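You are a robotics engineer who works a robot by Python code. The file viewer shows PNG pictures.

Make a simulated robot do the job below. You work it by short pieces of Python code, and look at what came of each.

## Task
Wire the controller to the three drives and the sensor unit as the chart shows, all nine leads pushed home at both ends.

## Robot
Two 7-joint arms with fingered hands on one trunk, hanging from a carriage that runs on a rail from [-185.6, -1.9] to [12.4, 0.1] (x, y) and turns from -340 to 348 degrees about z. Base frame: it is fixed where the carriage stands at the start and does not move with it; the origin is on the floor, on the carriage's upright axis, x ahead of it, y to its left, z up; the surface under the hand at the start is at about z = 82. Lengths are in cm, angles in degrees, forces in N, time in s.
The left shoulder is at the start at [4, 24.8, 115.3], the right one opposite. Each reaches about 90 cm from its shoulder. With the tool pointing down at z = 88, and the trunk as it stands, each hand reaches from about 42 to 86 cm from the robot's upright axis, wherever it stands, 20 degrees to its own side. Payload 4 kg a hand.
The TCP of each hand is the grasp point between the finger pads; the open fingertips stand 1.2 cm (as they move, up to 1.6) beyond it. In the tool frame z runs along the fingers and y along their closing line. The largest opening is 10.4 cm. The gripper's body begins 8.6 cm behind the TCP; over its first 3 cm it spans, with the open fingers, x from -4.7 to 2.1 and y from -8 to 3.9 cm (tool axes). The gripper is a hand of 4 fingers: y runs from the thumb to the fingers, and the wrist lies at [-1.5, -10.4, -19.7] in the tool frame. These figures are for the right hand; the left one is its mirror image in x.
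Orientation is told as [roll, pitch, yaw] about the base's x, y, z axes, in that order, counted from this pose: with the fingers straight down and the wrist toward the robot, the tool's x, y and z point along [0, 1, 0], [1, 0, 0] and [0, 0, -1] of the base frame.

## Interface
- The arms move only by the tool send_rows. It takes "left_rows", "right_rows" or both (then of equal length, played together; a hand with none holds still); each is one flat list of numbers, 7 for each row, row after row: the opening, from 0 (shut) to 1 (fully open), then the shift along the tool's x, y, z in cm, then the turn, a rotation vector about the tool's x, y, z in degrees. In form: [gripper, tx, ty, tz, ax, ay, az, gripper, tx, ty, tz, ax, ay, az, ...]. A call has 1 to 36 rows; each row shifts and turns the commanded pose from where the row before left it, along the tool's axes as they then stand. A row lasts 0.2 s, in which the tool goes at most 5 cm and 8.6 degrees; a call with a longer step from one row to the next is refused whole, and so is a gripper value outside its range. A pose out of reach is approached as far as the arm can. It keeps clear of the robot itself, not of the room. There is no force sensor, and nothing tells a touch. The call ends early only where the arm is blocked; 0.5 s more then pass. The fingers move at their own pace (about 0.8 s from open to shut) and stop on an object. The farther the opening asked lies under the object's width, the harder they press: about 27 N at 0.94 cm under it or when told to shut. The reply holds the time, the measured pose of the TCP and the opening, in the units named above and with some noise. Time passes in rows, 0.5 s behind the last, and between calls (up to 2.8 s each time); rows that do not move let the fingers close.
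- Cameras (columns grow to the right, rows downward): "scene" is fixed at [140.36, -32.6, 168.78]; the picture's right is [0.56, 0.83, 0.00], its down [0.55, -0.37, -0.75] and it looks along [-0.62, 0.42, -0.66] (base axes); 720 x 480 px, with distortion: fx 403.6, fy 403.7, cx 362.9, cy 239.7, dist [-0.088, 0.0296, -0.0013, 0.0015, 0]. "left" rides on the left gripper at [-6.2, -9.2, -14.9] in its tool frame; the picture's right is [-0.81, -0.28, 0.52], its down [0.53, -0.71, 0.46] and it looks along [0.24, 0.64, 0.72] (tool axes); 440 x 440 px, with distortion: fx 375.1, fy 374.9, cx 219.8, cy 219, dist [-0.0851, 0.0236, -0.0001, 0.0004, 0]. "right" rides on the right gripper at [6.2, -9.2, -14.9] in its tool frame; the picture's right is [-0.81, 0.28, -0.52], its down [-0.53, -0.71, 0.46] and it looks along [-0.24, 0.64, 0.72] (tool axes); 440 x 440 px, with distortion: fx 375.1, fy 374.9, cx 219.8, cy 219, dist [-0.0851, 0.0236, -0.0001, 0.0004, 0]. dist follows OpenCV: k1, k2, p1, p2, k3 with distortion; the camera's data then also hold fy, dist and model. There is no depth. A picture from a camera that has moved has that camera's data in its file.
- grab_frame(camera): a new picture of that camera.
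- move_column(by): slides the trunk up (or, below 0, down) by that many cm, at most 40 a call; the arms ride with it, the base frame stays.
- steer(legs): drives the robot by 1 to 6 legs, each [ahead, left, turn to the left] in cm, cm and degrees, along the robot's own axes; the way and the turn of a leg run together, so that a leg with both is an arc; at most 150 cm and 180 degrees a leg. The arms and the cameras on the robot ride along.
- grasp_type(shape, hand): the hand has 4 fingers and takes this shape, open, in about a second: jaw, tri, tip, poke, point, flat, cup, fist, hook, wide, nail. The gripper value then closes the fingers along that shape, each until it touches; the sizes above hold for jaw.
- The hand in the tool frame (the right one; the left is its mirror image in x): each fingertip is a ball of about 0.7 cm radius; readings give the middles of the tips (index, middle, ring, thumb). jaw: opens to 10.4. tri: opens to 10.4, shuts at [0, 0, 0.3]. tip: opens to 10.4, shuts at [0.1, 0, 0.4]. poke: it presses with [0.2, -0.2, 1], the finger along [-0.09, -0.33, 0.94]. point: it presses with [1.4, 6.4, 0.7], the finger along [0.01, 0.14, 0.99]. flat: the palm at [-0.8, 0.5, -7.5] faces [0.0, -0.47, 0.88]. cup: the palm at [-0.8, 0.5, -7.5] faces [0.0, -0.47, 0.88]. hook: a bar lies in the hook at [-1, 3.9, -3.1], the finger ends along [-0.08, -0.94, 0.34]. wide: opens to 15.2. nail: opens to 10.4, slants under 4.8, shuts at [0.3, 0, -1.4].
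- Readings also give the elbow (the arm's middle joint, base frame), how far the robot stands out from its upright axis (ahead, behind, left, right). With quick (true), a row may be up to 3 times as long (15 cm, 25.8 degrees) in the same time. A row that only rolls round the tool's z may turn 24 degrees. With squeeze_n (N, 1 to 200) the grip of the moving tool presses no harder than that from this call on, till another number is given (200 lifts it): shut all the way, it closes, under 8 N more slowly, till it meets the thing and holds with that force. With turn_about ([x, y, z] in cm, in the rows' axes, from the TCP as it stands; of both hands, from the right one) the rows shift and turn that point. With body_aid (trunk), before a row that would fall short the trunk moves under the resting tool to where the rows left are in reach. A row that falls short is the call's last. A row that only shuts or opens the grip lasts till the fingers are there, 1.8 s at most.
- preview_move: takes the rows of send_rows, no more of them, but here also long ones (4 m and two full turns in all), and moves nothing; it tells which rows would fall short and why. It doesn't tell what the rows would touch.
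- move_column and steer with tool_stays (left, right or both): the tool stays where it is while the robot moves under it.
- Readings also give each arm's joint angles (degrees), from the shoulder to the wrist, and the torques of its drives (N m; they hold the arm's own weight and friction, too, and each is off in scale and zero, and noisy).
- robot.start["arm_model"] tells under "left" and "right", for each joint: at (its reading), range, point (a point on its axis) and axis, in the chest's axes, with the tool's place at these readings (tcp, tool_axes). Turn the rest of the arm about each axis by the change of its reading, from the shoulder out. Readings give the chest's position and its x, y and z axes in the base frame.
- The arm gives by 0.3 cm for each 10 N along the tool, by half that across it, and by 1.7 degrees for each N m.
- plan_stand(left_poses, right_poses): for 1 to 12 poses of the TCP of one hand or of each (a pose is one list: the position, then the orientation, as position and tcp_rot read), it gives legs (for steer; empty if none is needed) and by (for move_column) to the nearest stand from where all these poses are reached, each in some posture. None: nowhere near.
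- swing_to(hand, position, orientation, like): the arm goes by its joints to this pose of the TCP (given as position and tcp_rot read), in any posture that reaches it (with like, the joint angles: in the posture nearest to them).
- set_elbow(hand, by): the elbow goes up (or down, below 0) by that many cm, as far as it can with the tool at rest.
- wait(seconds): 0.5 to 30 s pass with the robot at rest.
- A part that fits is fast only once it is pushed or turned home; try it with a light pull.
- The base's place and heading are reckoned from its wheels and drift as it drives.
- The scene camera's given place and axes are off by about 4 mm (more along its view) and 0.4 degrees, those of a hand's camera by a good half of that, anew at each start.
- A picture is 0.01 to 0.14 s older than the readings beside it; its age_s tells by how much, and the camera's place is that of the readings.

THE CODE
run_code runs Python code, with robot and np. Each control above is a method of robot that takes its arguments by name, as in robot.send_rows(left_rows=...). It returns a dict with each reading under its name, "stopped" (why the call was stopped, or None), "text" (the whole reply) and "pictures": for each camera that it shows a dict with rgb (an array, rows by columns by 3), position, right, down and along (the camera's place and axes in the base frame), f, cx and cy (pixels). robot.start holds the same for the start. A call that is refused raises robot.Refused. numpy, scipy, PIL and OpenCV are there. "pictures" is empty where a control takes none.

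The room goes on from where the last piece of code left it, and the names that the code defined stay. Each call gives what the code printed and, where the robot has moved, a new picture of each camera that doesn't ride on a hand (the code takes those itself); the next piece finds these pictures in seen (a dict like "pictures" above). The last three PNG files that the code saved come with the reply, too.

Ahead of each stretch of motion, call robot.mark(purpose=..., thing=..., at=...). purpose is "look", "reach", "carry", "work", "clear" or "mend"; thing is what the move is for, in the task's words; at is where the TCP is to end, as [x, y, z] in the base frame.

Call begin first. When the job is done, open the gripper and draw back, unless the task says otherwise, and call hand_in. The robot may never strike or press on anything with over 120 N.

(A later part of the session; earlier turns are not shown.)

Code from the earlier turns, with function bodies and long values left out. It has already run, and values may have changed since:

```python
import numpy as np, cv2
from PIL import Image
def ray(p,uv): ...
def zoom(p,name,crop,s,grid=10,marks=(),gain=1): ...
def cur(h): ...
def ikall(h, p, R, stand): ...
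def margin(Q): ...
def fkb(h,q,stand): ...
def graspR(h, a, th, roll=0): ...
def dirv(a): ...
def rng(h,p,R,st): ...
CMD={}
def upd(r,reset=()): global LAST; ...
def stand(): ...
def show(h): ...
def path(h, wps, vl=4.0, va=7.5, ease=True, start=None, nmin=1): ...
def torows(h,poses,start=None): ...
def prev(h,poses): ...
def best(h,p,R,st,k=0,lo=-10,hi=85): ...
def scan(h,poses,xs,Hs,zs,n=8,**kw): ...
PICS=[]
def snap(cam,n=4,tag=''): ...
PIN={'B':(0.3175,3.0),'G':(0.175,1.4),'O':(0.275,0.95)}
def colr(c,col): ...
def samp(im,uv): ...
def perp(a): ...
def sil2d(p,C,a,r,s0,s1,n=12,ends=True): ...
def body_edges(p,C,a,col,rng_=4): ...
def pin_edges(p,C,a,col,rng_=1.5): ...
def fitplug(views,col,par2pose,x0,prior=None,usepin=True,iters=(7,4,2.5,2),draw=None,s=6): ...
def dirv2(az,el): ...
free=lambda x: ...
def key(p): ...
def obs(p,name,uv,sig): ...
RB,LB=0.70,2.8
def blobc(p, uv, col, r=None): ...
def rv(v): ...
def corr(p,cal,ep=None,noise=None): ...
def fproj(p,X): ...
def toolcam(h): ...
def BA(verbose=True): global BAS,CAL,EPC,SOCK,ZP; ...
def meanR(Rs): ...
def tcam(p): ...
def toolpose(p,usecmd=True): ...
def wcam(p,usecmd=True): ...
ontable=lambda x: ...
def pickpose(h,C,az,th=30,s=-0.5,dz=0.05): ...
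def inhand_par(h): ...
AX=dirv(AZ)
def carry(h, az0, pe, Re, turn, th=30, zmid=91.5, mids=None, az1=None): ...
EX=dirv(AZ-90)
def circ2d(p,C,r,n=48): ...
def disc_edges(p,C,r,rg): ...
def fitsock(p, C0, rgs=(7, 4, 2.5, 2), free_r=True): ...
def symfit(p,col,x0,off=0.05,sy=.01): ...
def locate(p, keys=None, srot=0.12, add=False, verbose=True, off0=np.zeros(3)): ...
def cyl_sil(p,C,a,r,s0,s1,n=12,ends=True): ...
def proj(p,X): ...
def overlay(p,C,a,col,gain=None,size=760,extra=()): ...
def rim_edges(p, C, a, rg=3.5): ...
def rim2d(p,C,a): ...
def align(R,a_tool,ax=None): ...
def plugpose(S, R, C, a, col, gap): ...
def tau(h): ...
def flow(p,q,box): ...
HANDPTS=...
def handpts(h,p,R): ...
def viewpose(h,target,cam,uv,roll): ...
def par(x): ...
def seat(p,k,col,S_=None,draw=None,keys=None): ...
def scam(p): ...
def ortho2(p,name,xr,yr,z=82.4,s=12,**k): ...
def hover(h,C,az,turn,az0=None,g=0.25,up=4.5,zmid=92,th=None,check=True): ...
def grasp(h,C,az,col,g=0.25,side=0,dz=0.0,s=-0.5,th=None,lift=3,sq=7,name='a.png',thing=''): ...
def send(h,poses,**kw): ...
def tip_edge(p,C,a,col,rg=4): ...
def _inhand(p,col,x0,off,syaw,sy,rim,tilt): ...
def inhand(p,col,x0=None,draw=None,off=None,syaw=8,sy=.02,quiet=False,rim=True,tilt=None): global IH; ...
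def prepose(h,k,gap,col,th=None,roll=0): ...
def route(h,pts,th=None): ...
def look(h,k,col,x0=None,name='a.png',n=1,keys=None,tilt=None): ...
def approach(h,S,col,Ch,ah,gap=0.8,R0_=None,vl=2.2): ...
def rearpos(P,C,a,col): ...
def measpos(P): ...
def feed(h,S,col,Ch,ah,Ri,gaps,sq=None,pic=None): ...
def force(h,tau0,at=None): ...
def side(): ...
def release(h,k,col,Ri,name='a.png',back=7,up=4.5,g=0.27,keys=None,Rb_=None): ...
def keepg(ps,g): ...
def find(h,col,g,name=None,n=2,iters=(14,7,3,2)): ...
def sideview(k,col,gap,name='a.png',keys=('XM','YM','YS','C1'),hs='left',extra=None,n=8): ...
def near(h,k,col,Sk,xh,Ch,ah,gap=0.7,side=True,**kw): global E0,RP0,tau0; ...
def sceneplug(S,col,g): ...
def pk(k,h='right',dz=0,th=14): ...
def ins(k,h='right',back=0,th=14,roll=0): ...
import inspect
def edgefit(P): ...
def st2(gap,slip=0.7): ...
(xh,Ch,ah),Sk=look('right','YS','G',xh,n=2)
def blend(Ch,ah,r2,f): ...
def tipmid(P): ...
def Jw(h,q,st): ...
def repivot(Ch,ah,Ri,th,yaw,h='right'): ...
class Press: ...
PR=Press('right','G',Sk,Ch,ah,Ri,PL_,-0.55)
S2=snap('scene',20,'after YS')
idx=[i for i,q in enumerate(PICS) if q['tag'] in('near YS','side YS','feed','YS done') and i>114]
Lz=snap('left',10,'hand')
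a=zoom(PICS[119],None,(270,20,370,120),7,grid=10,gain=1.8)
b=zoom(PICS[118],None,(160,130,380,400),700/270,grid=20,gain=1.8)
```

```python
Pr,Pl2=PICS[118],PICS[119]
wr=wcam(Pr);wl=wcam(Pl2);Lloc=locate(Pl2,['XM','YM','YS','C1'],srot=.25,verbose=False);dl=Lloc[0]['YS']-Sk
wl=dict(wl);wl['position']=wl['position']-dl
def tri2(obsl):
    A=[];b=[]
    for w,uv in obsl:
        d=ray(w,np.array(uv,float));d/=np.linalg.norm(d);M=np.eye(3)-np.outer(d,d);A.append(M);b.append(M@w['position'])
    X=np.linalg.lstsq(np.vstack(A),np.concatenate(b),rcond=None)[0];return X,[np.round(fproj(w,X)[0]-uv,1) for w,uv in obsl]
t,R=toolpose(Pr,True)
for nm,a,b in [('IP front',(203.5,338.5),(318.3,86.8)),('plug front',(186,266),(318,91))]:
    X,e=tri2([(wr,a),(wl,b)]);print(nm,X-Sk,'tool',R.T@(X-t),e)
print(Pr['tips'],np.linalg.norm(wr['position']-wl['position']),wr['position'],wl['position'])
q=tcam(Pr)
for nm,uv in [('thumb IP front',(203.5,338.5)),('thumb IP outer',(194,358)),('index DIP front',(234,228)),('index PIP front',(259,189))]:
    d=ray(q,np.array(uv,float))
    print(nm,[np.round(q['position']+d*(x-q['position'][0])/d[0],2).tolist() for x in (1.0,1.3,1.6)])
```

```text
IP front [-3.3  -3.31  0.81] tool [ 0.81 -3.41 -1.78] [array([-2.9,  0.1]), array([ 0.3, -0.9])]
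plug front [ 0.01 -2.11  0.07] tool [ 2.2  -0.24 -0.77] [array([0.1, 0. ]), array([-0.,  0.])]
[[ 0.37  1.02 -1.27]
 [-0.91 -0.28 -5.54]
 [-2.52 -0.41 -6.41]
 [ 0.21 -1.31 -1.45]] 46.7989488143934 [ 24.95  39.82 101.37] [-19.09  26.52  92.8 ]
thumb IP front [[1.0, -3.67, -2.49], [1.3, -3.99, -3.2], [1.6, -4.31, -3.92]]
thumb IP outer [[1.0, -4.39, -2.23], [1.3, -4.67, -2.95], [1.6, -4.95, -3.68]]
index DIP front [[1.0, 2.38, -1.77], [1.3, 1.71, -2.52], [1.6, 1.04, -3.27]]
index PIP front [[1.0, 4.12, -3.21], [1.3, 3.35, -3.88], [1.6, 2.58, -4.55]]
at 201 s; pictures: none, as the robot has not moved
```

```python
print(LAST['text']);print({h:[(round(a),round(b)) for a,b in [j['range'] for j in robot.start['arm_model'][h]['joints']]] for h in ('right',)} if 'joints' in robot.start['arm_model']['right'] else robot.start['arm_model']['right'].keys())
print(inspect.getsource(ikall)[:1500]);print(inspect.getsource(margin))
for k in ('BA1','BA2','BB1','BB2','BC1','BC2'):
    for z in (138,130,122,114,106):
        print(k,z,rng('right',*pk(k),(12.05,0,70,z)),' H100:',rng('right',*pk(k),(12.05,0,100,z)))
for H,z in ((70,138),(100,125),(100,112),(100,99)): print('left',H,z,rng('left',*cur('left'),(12.05,0,H,z)))
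```

```text
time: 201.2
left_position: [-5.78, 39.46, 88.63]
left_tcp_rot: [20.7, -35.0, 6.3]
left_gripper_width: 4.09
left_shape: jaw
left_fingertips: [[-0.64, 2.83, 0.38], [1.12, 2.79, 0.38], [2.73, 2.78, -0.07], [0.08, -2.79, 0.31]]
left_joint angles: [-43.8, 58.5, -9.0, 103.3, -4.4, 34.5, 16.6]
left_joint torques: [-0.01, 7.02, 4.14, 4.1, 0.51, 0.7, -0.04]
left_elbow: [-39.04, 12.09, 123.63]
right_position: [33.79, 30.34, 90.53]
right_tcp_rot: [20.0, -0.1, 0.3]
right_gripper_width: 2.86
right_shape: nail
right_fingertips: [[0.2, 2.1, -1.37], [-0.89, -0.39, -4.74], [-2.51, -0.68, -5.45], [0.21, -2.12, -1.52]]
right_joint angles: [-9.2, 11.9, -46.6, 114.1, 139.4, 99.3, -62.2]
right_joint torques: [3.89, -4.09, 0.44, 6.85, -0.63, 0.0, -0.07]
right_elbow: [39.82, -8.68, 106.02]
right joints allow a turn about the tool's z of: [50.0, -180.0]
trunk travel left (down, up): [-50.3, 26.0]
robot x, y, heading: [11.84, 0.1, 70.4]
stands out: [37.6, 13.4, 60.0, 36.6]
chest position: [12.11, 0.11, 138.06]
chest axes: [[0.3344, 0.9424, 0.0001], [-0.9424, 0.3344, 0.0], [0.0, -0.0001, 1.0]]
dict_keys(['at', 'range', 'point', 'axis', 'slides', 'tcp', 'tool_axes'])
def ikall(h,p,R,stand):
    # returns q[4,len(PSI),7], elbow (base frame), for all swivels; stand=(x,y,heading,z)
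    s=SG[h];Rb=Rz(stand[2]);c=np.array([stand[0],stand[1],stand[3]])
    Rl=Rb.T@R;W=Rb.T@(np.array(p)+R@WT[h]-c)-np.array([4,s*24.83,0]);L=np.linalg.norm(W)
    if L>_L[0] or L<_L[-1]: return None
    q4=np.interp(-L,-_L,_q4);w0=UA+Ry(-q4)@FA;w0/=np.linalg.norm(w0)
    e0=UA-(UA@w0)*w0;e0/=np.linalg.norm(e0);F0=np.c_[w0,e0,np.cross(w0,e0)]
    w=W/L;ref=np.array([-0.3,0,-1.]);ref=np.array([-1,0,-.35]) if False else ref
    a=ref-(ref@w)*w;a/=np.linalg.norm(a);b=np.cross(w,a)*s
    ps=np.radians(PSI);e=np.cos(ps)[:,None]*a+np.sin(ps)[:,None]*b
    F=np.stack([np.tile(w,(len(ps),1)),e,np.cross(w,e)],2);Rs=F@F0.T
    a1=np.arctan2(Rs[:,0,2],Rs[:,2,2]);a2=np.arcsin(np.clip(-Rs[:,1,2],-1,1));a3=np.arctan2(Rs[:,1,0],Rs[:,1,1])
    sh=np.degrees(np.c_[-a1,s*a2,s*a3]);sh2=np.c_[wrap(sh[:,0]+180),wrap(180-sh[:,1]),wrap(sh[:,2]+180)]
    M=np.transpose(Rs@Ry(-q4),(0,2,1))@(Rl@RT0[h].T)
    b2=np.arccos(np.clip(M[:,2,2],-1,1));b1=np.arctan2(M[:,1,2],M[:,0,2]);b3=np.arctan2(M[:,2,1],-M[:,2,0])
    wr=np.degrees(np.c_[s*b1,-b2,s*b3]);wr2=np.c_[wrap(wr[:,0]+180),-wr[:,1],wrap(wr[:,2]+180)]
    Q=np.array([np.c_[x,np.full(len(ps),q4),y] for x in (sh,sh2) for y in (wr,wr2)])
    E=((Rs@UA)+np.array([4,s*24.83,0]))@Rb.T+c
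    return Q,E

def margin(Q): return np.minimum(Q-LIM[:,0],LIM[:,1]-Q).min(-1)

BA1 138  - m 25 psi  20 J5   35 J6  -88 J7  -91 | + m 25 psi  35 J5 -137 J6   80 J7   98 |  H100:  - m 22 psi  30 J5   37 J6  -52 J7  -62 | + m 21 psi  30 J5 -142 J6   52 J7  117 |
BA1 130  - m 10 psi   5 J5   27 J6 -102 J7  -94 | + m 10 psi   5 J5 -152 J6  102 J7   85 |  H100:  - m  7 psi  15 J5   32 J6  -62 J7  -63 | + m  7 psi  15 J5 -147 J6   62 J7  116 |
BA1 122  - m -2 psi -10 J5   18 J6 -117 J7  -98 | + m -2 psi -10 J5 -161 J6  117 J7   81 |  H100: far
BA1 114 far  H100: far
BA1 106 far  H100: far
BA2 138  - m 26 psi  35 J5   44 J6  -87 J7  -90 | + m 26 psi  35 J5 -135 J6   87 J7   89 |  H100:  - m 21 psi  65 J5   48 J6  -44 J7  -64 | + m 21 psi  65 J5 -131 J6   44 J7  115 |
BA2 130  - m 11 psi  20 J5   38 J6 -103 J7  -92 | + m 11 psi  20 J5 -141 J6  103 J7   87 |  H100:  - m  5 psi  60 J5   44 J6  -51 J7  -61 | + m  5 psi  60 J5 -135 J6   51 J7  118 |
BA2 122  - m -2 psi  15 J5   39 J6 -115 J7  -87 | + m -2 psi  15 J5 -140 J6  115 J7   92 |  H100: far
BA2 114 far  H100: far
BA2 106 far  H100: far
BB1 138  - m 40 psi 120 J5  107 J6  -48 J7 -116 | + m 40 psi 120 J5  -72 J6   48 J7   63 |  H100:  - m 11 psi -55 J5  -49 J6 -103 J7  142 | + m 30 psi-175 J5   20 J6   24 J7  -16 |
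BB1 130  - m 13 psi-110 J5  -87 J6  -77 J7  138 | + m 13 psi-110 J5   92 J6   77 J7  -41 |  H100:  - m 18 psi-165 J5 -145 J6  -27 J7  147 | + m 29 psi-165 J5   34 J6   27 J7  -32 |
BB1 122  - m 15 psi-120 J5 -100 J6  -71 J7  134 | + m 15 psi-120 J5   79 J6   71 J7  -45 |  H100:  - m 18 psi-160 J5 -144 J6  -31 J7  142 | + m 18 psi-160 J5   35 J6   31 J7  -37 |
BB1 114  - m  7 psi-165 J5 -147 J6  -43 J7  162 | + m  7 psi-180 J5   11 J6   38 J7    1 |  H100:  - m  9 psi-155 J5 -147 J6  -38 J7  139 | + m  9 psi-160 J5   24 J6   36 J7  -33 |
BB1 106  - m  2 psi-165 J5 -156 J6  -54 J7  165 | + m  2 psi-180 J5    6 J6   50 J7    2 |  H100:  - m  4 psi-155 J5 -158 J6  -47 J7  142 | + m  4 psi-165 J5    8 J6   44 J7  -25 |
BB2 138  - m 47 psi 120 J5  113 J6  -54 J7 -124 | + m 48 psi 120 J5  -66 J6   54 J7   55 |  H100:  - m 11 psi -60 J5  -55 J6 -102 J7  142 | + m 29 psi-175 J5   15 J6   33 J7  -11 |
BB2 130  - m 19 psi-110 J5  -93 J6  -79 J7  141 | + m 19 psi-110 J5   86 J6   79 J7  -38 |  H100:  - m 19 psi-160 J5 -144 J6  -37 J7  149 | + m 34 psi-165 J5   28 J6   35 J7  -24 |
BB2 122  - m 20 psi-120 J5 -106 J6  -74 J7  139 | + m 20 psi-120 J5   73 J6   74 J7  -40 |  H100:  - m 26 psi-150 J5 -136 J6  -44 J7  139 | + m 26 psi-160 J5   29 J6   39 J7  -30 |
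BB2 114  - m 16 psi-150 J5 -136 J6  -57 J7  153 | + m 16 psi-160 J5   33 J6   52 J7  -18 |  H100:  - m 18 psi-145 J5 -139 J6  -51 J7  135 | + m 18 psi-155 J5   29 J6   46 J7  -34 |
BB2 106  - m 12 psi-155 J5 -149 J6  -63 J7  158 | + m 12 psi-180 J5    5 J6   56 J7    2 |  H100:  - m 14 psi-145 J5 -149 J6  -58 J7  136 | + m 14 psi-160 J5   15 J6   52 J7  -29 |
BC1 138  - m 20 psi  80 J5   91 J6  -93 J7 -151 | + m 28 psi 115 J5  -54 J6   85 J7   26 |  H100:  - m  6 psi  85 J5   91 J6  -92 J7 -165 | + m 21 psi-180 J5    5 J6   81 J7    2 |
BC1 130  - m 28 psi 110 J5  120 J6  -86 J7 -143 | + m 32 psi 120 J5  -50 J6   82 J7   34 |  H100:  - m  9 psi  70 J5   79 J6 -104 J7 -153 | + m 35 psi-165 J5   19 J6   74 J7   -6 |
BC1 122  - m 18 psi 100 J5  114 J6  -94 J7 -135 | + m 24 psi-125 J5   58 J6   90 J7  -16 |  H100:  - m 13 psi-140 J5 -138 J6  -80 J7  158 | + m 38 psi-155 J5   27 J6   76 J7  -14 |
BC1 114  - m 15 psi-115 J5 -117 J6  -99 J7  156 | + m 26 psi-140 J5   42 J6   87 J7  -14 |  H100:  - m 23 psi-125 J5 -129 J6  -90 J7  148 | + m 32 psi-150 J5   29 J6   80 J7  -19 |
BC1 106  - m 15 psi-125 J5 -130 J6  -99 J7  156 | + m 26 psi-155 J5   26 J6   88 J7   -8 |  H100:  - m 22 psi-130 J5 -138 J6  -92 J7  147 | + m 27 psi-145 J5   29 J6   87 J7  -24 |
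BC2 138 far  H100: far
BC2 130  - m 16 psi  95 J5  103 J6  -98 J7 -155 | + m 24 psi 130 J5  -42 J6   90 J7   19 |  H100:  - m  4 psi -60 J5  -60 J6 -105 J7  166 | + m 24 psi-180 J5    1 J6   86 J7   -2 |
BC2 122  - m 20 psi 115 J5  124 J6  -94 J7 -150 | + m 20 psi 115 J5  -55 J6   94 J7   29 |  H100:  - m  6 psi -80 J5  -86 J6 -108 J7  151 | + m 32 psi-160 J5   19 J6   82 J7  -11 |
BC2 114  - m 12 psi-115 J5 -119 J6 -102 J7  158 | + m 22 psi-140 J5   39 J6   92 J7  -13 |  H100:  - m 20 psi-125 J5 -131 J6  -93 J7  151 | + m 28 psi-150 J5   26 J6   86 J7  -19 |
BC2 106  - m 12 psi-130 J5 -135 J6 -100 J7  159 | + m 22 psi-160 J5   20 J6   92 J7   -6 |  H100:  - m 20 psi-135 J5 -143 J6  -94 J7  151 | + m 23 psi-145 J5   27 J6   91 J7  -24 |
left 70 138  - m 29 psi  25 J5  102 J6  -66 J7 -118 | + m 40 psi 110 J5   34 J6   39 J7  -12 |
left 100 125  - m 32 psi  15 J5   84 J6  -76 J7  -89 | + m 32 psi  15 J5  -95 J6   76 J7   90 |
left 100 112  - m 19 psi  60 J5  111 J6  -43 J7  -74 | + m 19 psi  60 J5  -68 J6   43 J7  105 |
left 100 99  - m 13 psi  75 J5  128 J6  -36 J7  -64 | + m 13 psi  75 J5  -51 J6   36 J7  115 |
at 201 s; pictures: none, as the robot has not moved
```

```python
X=sceneplug(S2,'B',[53.7,-6.6])
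robot.mark(purpose='reach',thing='blue lead 7, first plug',at=[X[0],X[1],81.2])
hover('right',X,-86,+1,up=3.0,zmid=93,g=0.23)
C_,az,n=find('right','B',[X[0],X[1],-86],'b.png')
```

```text
scene [53.73 -6.64 82.56]
preview: 26 every row is in reach
r p [53.59 -6.44 84.08] err [-0.05 -0.16 -0.07] w 2.39 q [-63, 83, -2, 109, -76, 52, 67] t 207.4
plug [ 53.68  -6.46 -83.95] n 38 mad 0.14 mean -0.11
at 207 s; pictures: scene, b.png
```

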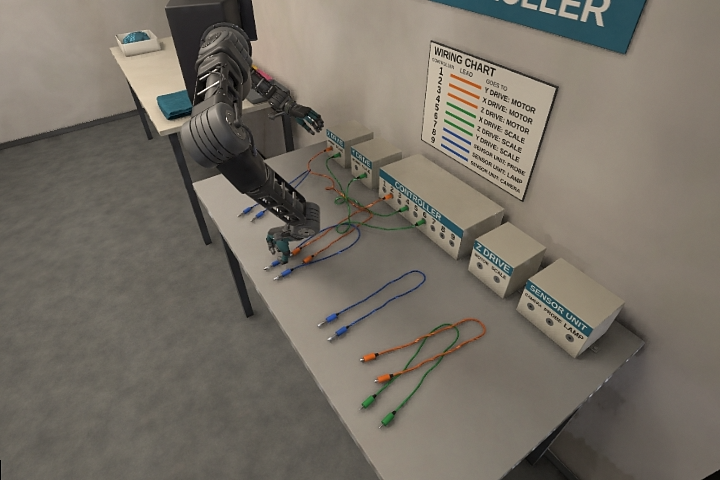

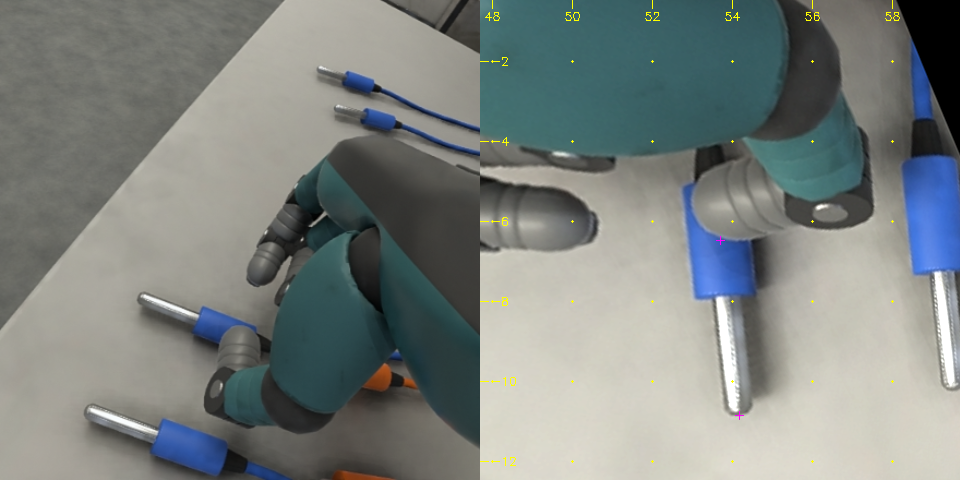

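```python
xh,Ch,ah=grasp('right',C_,az,'B',g=0.23,dz=-0.03,s=-.55,lift=1.6,thing='blue lead 7, first plug')
pe,Re=prepose('right','C7',5,'B',16,roll=0)
for rl in (-9,9): print(rl,graspR('right',AX,16,rl)@np.array([0,-3.4,0]))
```

```text
r p [53.56 -6.16 81.32] err [-0.01 -0.11  0.2 ] w 2.42 q [-45, 73, -14, 104, -85, 60, 67] t 208.2
down [ 0.2   1.91 -1.41  0.21 -1.87 -1.53] [ 0.01  7.7   2.82  1.21  0.08  0.01 -0.06]
r p [53.42 -6.26 81.33] err [-0.15 -0.21  0.21] w 1.51 q [-45, 73, -14, 104, -85, 60, 67] t 209.0
r p [53.64 -6.21 82.59] err [ 0.07 -0.16 -0.13] w 0.95 q [-50, 77, -11, 107, -82, 57, 68] t 210.1
inhand [ 0.74 -0.05 -0.98 13.53 -1.3  -0.3   0.1 ] face 2.9 sd 0.3 n 63 rim 1 tip 1 mad 0.11 alts [(np.float64(2.9), np.float64(0.56)), (np.float64(2.8), np.float64(0.56)), (np.float64(2.9), np.float64(0.56))] pin [ 5.02 -0.15  0.05] sep 2.54 d 0.40
-9 [-3.36 -0.03 -0.53]
9 [-3.36 -0.03  0.53]
at 210 s; pictures: scene, a.png
```

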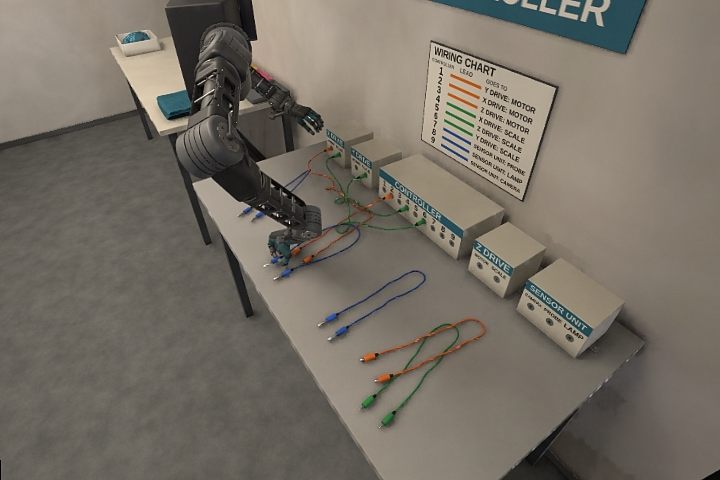

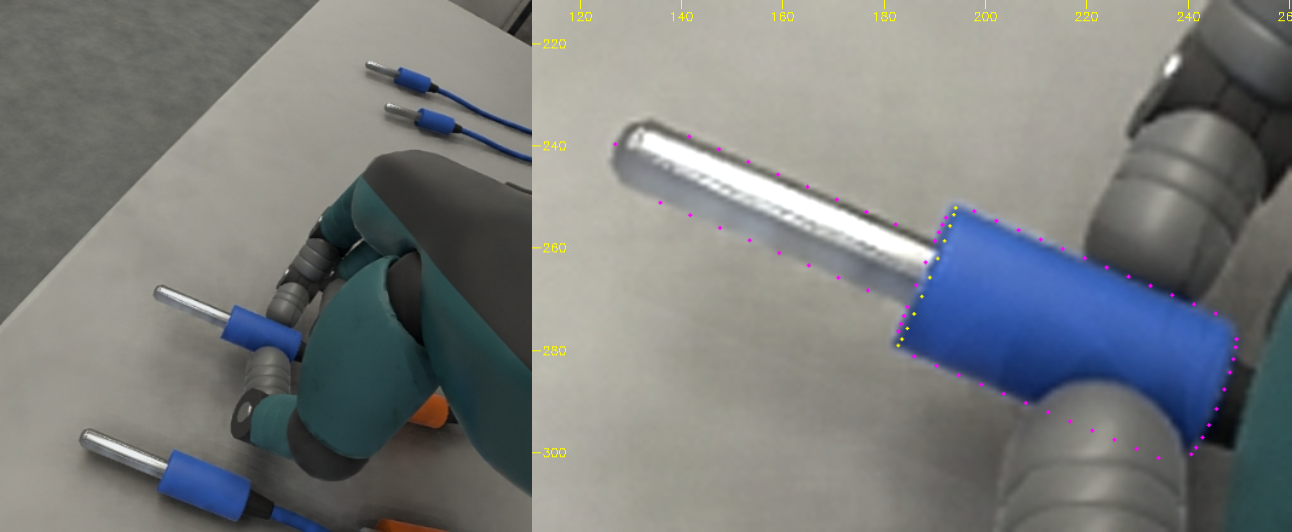

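```python
pe,Re=prepose('right','C7',5,'B',15,roll=9)
ps=path('right',route('right',[((49.5,-6,84),-92),((48.5,-3,90),-125),((55,3,95),-170),((65,14,94),-220),((70.5,24,89),-255)])+[(pe,Re,None)])
robot.mark(purpose='carry',thing='blue lead 7, first plug to controller socket 7',at=pe.tolist())
if prev('right',ps):
    send('right',ps,squeeze_n=10)
    (xh,Ch,ah),Sk=look('right','C7','B',xh,n=2);PL_=PICS[-1];print('err',measpos(PL_)-PL_['cmd'][0],PL_['tips'][[0,3]].ravel())
    t,R=toolpose(PL_);Cw=t+R@Ch;aw=R@ah;print(Cw,aw)
    L=snap('left',10,'side C7');w=wcam(L);c=proj(w,Cw).round().astype(int)
    zoom(L,'b.png',(c[0]-25,max(0,c[1]-25),c[0]+25,max(0,c[1]-25)+50),12,gain=1.8,marks=list(proj(w,[Cw+aw*s for s in(-1.4,1.4,4.4)]))+[(*q,(255,255,0)) for q in proj(w,[SOCK['C6']-AX*2.8,SOCK['C4']-AX*2.8,SOCK['C2']-AX*2.8])])
```

```text
preview: 27 every row is in reach
r p [71.25 29.89 85.92] err [ 0.02 -0.12  0.02] w 0.87 q [71, 66, -119, 95, 32, -50, 143] t 218.5
inhand [ 0.72 -0.07 -1.03 11.48 -0.7  -0.34  1.59] face 4.4 sd 0.4 n 49 rim 1 tip 1 mad 0.18 alts [(np.float64(4.4), np.float64(1.42)), (np.float64(0.4), np.float64(1.4)), (np.float64(0.6), np.float64(1.55))] pin [ 5.03 -0.13 -0.15] sep 2.48 d 0.33
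locate {'C7': (1.105, 48), 'C8': (1.103, 48), 'C9': (1.101, 48)} off [-0.07 -0.02  0.21] +- [0.04 0.04 0.05] rot [-0.   -0.04 -0.05] cost 1.2
C7 [71.2  39.81 86.95]
err [-0.02 -0.22  0.01] [ 0.4   1.06 -1.42  0.27 -1.42 -1.46]
[71.34 30.44 87.08] [-0.01  1.    0.06]
at 219 s; pictures: scene, a.png, b.png
```

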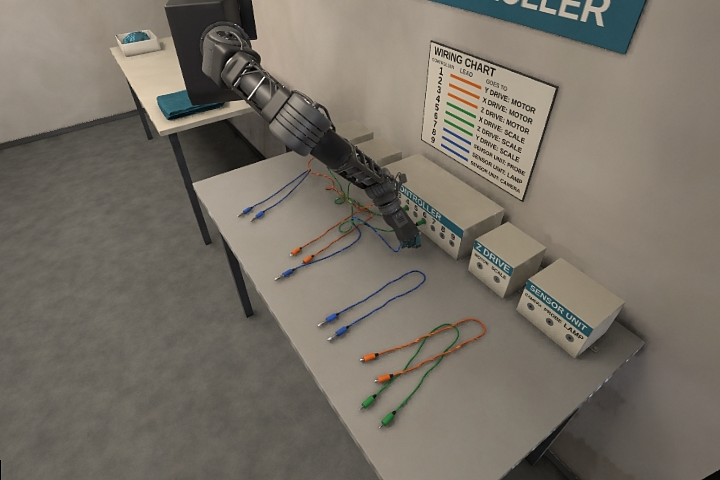

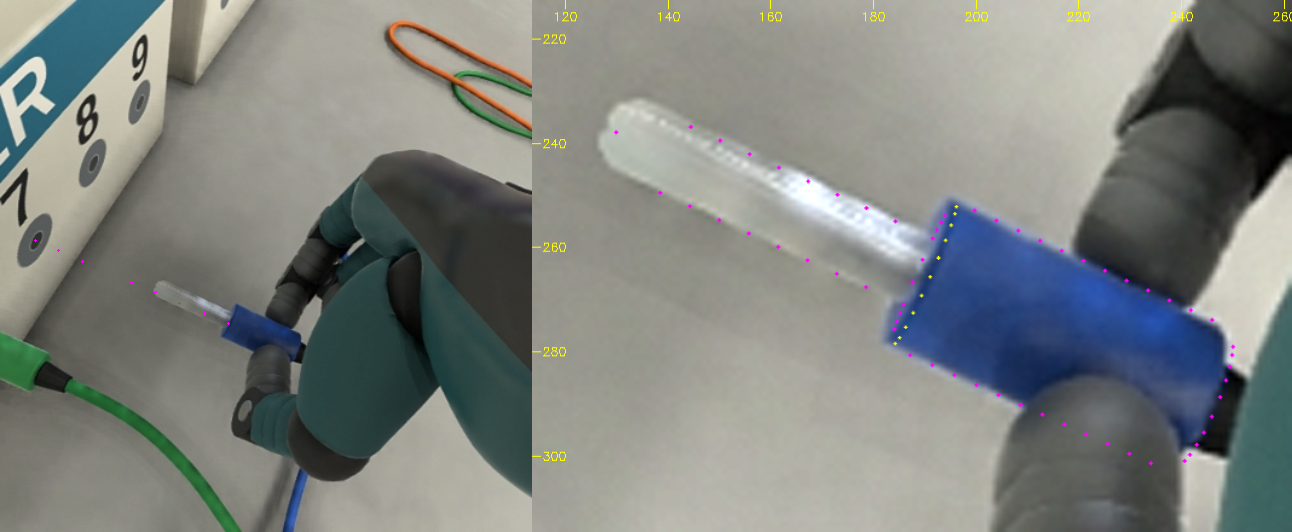

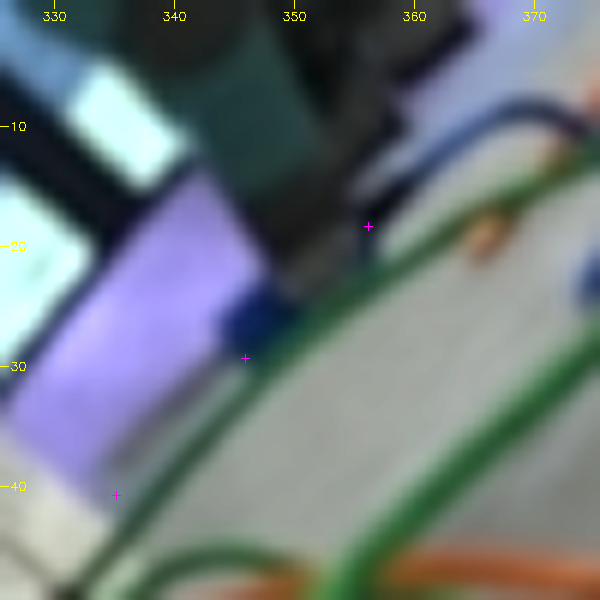

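```python
S2=snap('scene',30,'pin C7');sc=scam(S2);c=proj(sc,Cw+aw*3).round().astype(int)
a=zoom(S2,None,(c[0]-14,c[1]-14,c[0]+14,c[1]+14),22,grid=5,gain=1.7,marks=list(proj(sc,[Cw+aw*s for s in(1.4,4.4)]))+[(*q,(255,255,0)) for q in proj(sc,[SOCK['C7'],SOCK['C8'],SOCK['C6']-2.8*AX])])
L=snap('left',30,'side C7');w=wcam(L);c=proj(w,Cw+aw*2).round().astype(int)
b=zoom(L,None,(c[0]-14,c[1]-14,c[0]+14,c[1]+14),22,grid=5,gain=1.7,marks=list(proj(w,[Cw+aw*s for s in(1.4,4.4)])))
Image.fromarray(np.hstack([a,b])).save('a.png')
P=snap('right',12,'pin C7');zoom(P,'b.png',(115,220,265,310),10,gain=2.0)
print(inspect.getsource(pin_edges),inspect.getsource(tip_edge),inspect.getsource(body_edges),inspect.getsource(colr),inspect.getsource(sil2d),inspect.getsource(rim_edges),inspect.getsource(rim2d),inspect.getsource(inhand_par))
```

```text
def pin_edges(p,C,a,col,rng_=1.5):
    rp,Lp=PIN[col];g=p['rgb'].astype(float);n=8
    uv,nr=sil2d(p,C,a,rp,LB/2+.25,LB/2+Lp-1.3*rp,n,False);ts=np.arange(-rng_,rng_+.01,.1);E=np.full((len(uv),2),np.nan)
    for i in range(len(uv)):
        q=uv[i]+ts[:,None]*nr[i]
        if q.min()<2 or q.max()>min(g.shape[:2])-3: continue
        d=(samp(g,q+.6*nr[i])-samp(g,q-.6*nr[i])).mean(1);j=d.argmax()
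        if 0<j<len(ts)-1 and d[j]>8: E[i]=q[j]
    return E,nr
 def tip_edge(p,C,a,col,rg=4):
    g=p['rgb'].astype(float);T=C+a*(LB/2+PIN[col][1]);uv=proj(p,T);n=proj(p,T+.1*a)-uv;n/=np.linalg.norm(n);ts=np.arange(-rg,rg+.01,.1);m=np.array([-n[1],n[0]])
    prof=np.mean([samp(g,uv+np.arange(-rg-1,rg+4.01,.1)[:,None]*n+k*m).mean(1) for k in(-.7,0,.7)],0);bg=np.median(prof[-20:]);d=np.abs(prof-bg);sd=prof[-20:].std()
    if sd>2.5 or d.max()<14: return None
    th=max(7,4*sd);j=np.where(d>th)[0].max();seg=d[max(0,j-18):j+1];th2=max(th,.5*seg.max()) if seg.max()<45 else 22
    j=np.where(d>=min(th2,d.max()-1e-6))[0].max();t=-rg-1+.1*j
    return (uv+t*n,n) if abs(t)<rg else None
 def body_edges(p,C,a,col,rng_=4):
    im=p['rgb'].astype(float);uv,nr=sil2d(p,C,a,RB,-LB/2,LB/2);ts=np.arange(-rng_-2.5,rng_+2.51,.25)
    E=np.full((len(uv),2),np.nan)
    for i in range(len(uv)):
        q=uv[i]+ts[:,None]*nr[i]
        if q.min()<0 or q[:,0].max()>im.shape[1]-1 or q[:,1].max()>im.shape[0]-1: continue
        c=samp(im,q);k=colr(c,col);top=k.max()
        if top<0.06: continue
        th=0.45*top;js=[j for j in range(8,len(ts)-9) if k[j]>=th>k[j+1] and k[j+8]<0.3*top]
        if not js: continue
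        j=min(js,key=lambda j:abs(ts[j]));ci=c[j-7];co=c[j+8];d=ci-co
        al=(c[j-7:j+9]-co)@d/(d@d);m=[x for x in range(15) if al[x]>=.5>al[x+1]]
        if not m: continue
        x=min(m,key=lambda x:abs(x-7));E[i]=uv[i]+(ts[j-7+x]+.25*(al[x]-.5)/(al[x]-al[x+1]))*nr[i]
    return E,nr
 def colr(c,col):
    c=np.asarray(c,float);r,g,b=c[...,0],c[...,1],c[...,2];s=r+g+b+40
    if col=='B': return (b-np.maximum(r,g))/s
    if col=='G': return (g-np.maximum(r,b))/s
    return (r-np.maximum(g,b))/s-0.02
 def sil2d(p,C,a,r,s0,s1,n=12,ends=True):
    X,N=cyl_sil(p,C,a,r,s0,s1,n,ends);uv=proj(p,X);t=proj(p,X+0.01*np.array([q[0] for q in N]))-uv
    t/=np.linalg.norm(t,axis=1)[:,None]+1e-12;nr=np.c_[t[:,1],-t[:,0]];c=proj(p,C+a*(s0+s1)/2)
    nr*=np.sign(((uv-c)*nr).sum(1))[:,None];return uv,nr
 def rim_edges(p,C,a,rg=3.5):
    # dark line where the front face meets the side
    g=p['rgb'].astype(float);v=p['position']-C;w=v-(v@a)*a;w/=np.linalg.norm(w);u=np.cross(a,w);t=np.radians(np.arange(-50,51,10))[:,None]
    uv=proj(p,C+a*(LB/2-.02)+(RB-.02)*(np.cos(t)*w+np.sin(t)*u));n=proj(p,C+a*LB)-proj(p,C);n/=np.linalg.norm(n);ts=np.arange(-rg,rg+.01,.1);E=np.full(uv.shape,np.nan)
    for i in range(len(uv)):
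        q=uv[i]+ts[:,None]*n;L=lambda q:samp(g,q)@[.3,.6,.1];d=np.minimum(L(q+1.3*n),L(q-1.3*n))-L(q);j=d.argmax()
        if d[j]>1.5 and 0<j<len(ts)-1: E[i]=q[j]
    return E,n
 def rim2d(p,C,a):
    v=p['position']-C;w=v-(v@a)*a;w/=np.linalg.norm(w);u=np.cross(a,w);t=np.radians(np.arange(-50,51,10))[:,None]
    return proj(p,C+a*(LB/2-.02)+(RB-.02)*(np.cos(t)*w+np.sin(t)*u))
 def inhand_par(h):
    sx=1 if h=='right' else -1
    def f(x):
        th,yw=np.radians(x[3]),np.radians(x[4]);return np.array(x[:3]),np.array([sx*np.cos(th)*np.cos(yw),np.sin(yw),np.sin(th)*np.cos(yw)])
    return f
at 219 s; pictures: a.png, b.png
```

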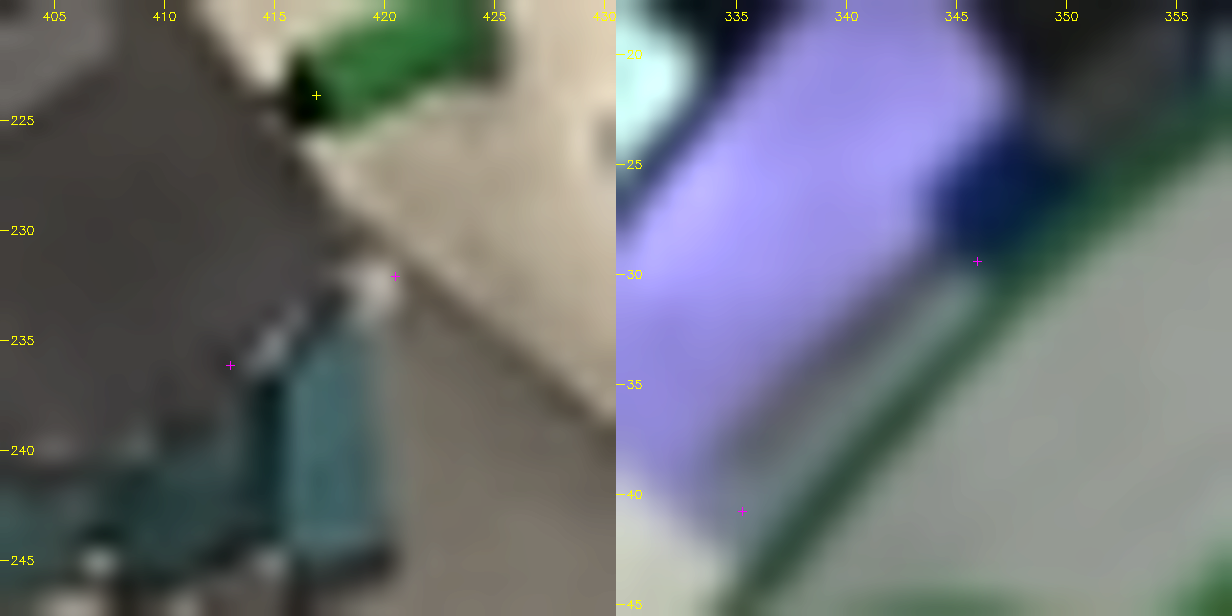

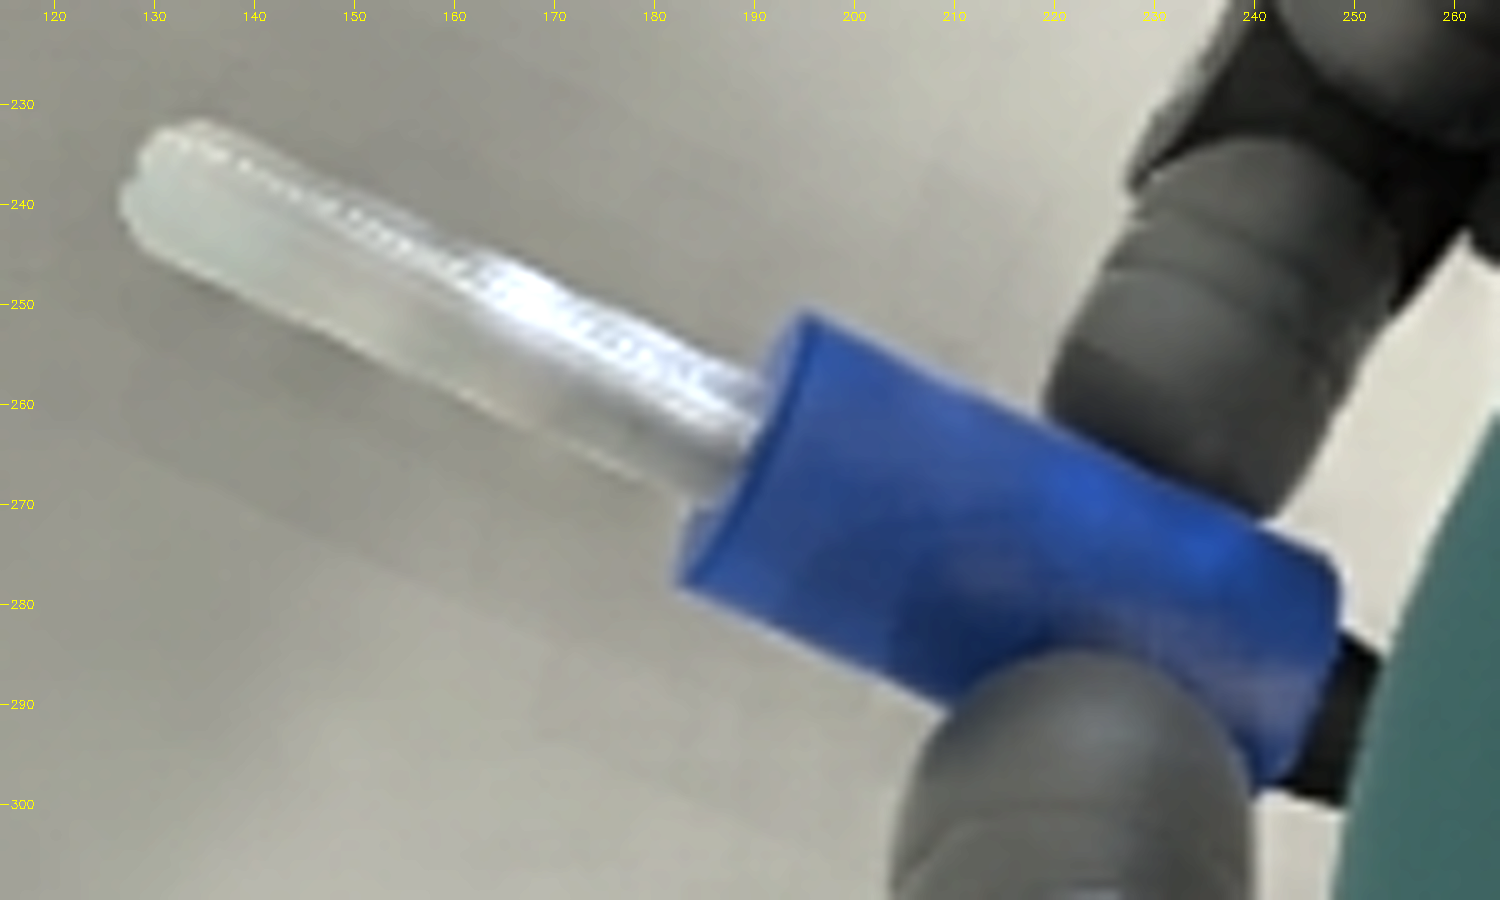

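```python
def body_edges(p,C,a,col,rng_=4):
    im=p['rgb'].astype(float);uv,nr=sil2d(p,C,a,RB,-LB/2,LB/2);ts=np.arange(-rng_-2.5,rng_+2.51,.25)
    E=np.full((len(uv),2),np.nan);fw=proj(p,C+a*LB/2)-proj(p,C);fw/=np.linalg.norm(fw);big=p['f']*RB/np.linalg.norm(C-p['position'])>12
    for i in range(len(uv)):
        q=uv[i]+ts[:,None]*nr[i]
        if q.min()<0 or q[:,0].max()>im.shape[1]-1 or q[:,1].max()>im.shape[0]-1: continue
        c=samp(im,q);k=colr(c,col);top=k.max()
        if top<0.06: continue
        fr=big and nr[i]@fw>.8;k0=np.median(k[-5:]) if fr else 0
        if fr and k0>.03: continue
        th=k0+(0.2 if fr else .45)*(top-k0);js=[j for j in range(8,len(ts)-9) if k[j]>=th>k[j+1] and k[j+8]-k0<(0.12 if fr else .3)*(top-k0)]
        if not js: continue
        j=min(js,key=lambda j:abs(ts[j]));ci=c[j-(6 if fr else 7)];co=c[j+(6 if fr else 8)];d=ci-co
        al=(c[j-7:j+9]-co)@d/(d@d);m=[x for x in range(15) if al[x]>=.5>al[x+1]]
        if not m: continue
        x=min(m,key=lambda x:abs(x-7));E[i]=uv[i]+(ts[j-7+x]+.25*(al[x]-.5)/(al[x]-al[x+1]))*nr[i]
    return E,nr
def tip_edge(p,C,a,col,rg=4):
    g=p['rgb'].astype(float);T=C+a*(LB/2+PIN[col][1]);uv=proj(p,T);n=proj(p,T+.1*a)-uv;n/=np.linalg.norm(n);m=np.array([-n[1],n[0]]);ts=np.arange(-rg-1,rg+4.01,.1)
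    W=.45*PIN[col][0]*p['f']/np.linalg.norm(T-p['position']);out=[]
    for k in np.linspace(-W,W,5):
        prof=samp(g,uv+ts[:,None]*n+k*m).mean(1);bg=np.median(prof[-20:]);d=np.abs(prof-bg);sd=prof[-20:].std()
        if sd>2.5 or d.max()<9: continue
        j=np.where(d>max(5,4*sd))[0]
        if not len(j): continue
        j=j.max();seg=d[max(0,j-16):j+1];j=np.where(d[:j+1]>=.5*seg.max())[0].max();out.append(ts[j]+.12*(k/W)**2*W)
    if len(out)<3: return None
    t=np.median(out);return (uv+t*n,n) if abs(t)<rg else None
ims=[]
for Q,col in [(P,'B'),(PICS[118],'G'),(PICS[117],'G'),(PICS[94],'G')]:
    r=inhand(Q,col);ims.append(cv2.resize(overlay(tcam(Q),*IH['app'],col),(760,532)))
Image.fromarray(np.vstack([np.hstack(ims[:2]),np.hstack(ims[2:])])).save('a.png')
```

```text
inhand [ 0.77 -0.09 -1.06  7.52 -3.19 -0.44  0.52] face 9.0 sd 0.4 n 49 rim 1 tip 1 mad 0.23 alts [(np.float64(9.0), np.float64(1.23)), (np.float64(9.3), np.float64(1.33)), (np.float64(-2.3), np.float64(1.83))] pin [ 5.13 -0.34 -0.48] sep 2.48 d 0.32
inhand [ 0.88 -0.14 -1.    5.28 -9.54 -0.53 -0.06] face 13.9 sd 0.4 n 52 rim 1 tip 1 mad 0.16 alts [(np.float64(13.9), np.float64(1.49)), (np.float64(13.9), np.float64(1.78)), (np.float64(-0.8), np.float64(2.6))] pin [ 3.63 -0.6  -0.74] sep 2.33 d 0.30
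inhand [ 0.86 -0.09 -0.95  7.63 -7.58 -0.52 -0.82] face 10.8 sd 0.3 n 51 rim 1 tip 1 mad 0.11 alts [(np.float64(10.8), np.float64(1.09)), (np.float64(10.8), np.float64(1.2)), (np.float64(-7.8), np.float64(1.89))] pin [ 3.61 -0.46 -0.58] sep 2.27 d 0.39
inhand [ 1.16 -0.26 -0.96  6.83 -2.84 -0.54  1.48] face 8.1 sd 0.4 n 48 rim 1 tip 1 mad 0.17 alts [(np.float64(8.1), np.float64(1.26)), (np.float64(8.4), np.float64(1.31)), (np.float64(-5.9), np.float64(2.05))] pin [ 3.93 -0.4  -0.63] sep 2.37 d 0.31
at 219 s; pictures: a.png
```

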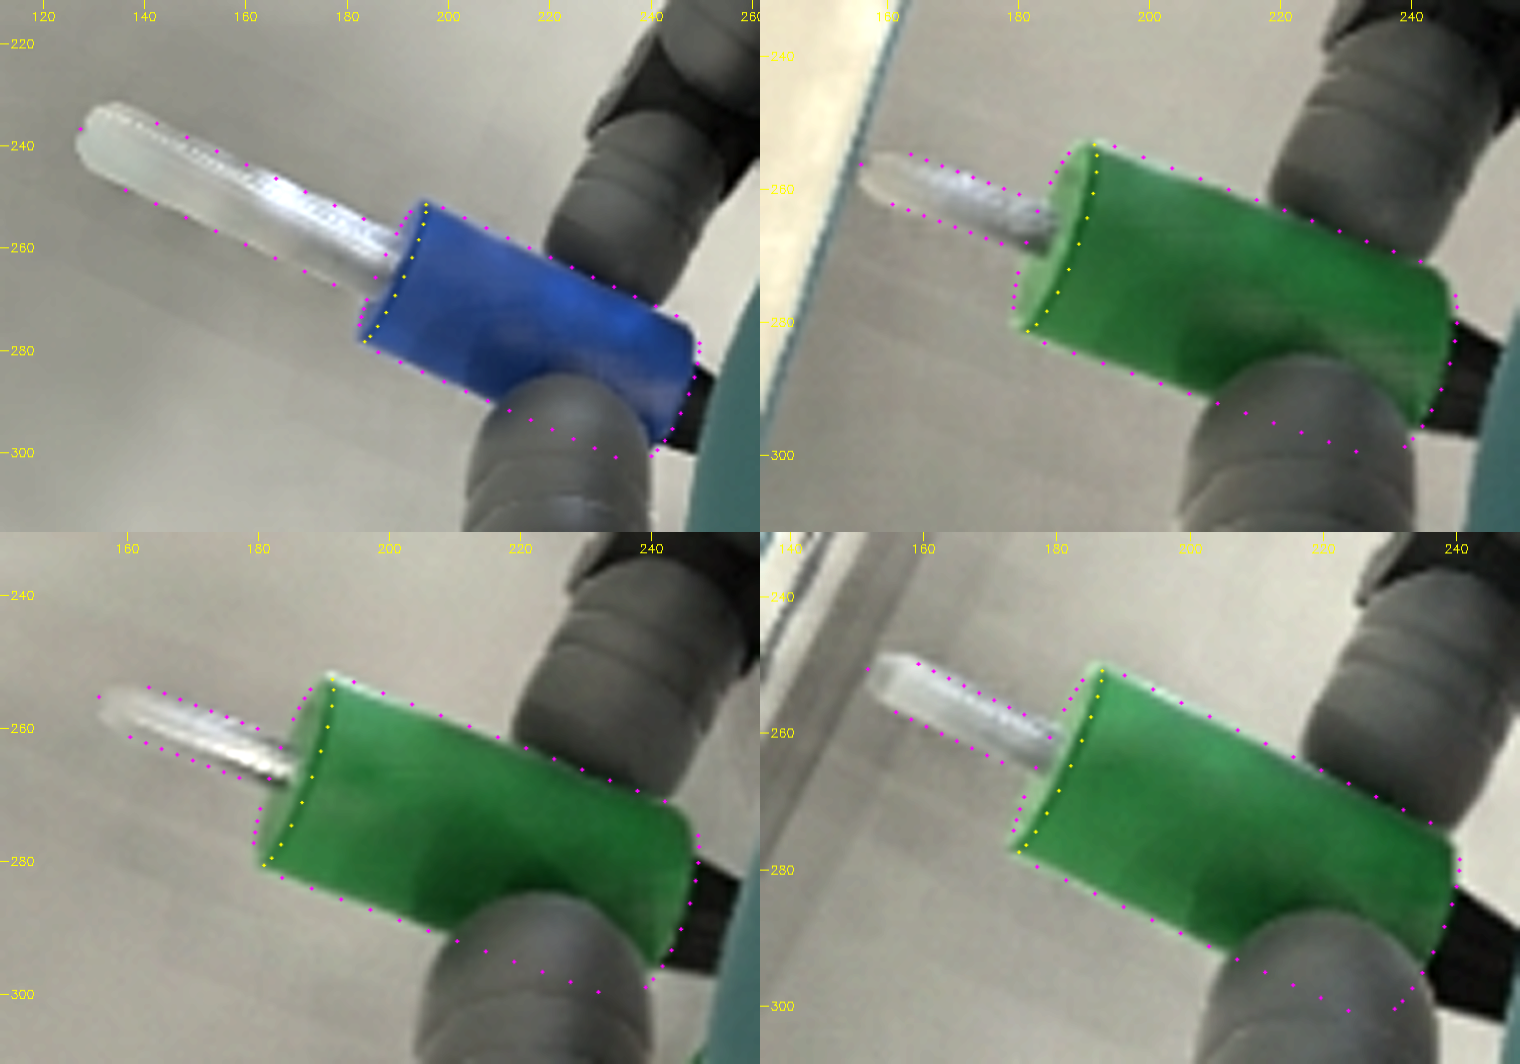

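```python
inhand0=inhand
def inhand(p,col,x0=None,tilt=None,quiet=False,**k):
    if tilt is not None: return inhand0(p,col,x0,tilt=tilt,quiet=quiet,**k)
    r=inhand0(p,col,x0,quiet=True,**k);f=IH['face'];print('(raw face %.1f rim %d)'%(f,IH['rim']),end=' ')
    if IH['rim'] and f>4: return inhand0(p,col,r[0],tilt=f-1.4,quiet=quiet,**k)
    return inhand0(p,col,r[0],tilt=f,quiet=quiet,**k)
xh,Ch,ah=inhand(P,'B',xh)
robot.mark(purpose='work',thing='blue lead 7, plug into controller socket 7',at=plugpose(Sk,CMD['right'][1],Ch,ah,'B',-3).tolist())
Ri,r2=near('right','C7','B',Sk,xh,Ch,ah,side=False)
```

```text
(raw face 9.0 rim 1) inhand [ 0.76 -0.09 -1.04  8.3  -2.05 -0.41  0.44] face 7.8 sd 0.2 n 51 rim 1 tip 1 mad 0.30 alts [(np.float64(7.8), np.float64(1.63))] pin [ 5.11 -0.24 -0.41] sep 2.48 d 0.33
r p [71.04 34.06 85.79] err [-0.11 -0.04 -0.03] w 0.88 q [72, 57, -117, 85, 45, -55, 133] t 219.8
(raw face 8.0 rim 1) inhand [ 0.73 -0.04 -0.99  9.25 -1.67 -0.31  0.44] face 6.8 sd 0.2 n 48 rim 1 tip 0 mad 0.21 alts [(np.float64(6.8), np.float64(1.34))] pin [ 5.08 -0.17 -0.28] sep 2.57 d 0.37
err look [-0.02 -0.22  0.01] near [-0.1  -0.12 -0.07] pin moved (base) [ 0.05 -0.02 -0.14]
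at 220 s; pictures: scene, a.png
```

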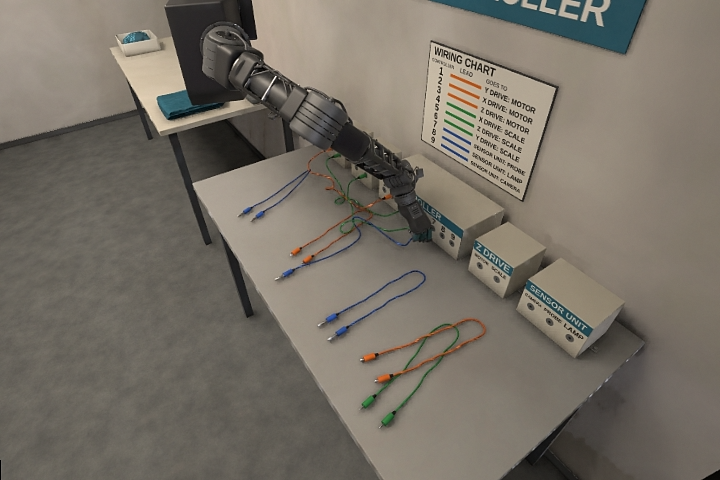

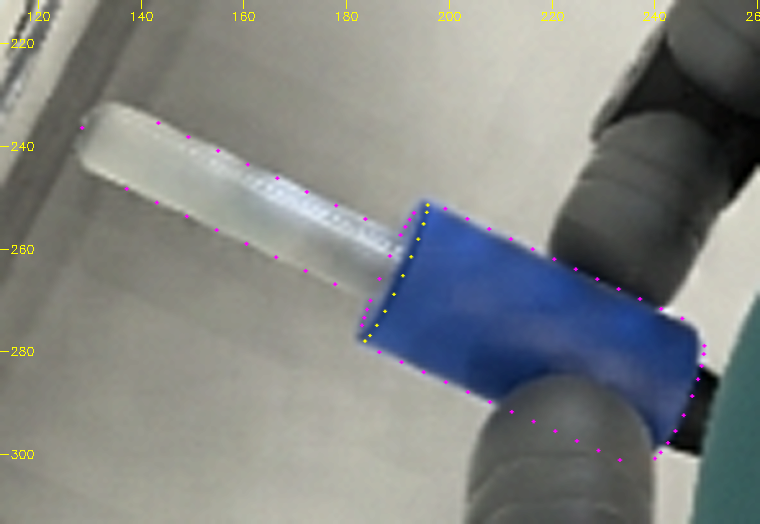

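```python
Ch,ah=blend(Ch,ah,r2,.5);RP0=rearpos(PICS[-1],Ch,ah,'B');o0=np.array([.08,0,.08])
d,F=feed('right',Sk+o0,'B',Ch,ah,Ri,(0.4,0.05,-0.3,-0.75),pic='a.png')
def lat2(s,P):
    t,R=toolpose(P,False);u=-R[:,2];u=u-(u@AX)*AX;u/=np.linalg.norm(u);e=tipmid(P)-s.Sm-s.zt*u;return np.array([e@EX,0,e[2]])
Press.lat=lat2
PR=Press('right','B',Sk,Ch,ah,Ri,PL_,-0.75);PR.o=o0;print(PR.lat(PICS[-1]))
```

```text
r p [71.08 35.45 85.82] err [-0.1  -0.11 -0.15] w 0.89 q [73, 54, -118, 83, 47, -54, 132] t 221.1
force [-0.   0.2 -1.4] cmd depth 0.75 lag 0.05 shift 0.02 -> depth 0.82 of 3.00
[ 0.01  0.   -0.12]
at 221 s; pictures: scene, a.png
```

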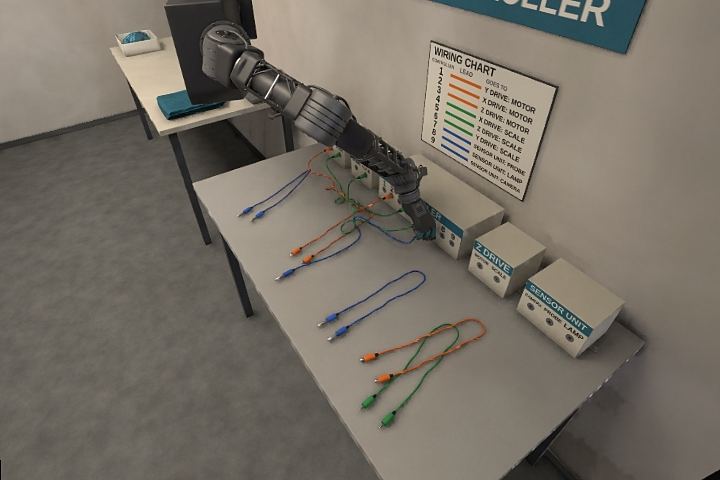

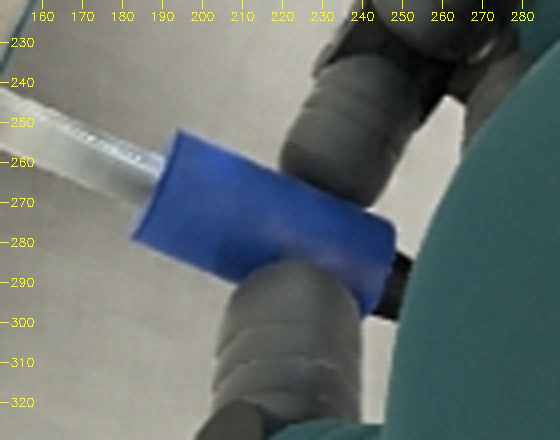

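```python
PR.go(-2.2,(0,0,.06),n=3)
```

```text
r p [71.25 36.69 85.97] err [ 0.08 -0.32 -0.06] w 0.85 q [73, 53, -117, 80, 48, -54, 131] t 222.8
force [ 0.3 -3.2 -2.3] cmd 2.20 lag -0.20 sh -0.35 -> depth 1.65 of 3.00 lateral [ 0.07  0.   -0.14] sep 2.41
at 223 s; pictures: scene, a.png
```

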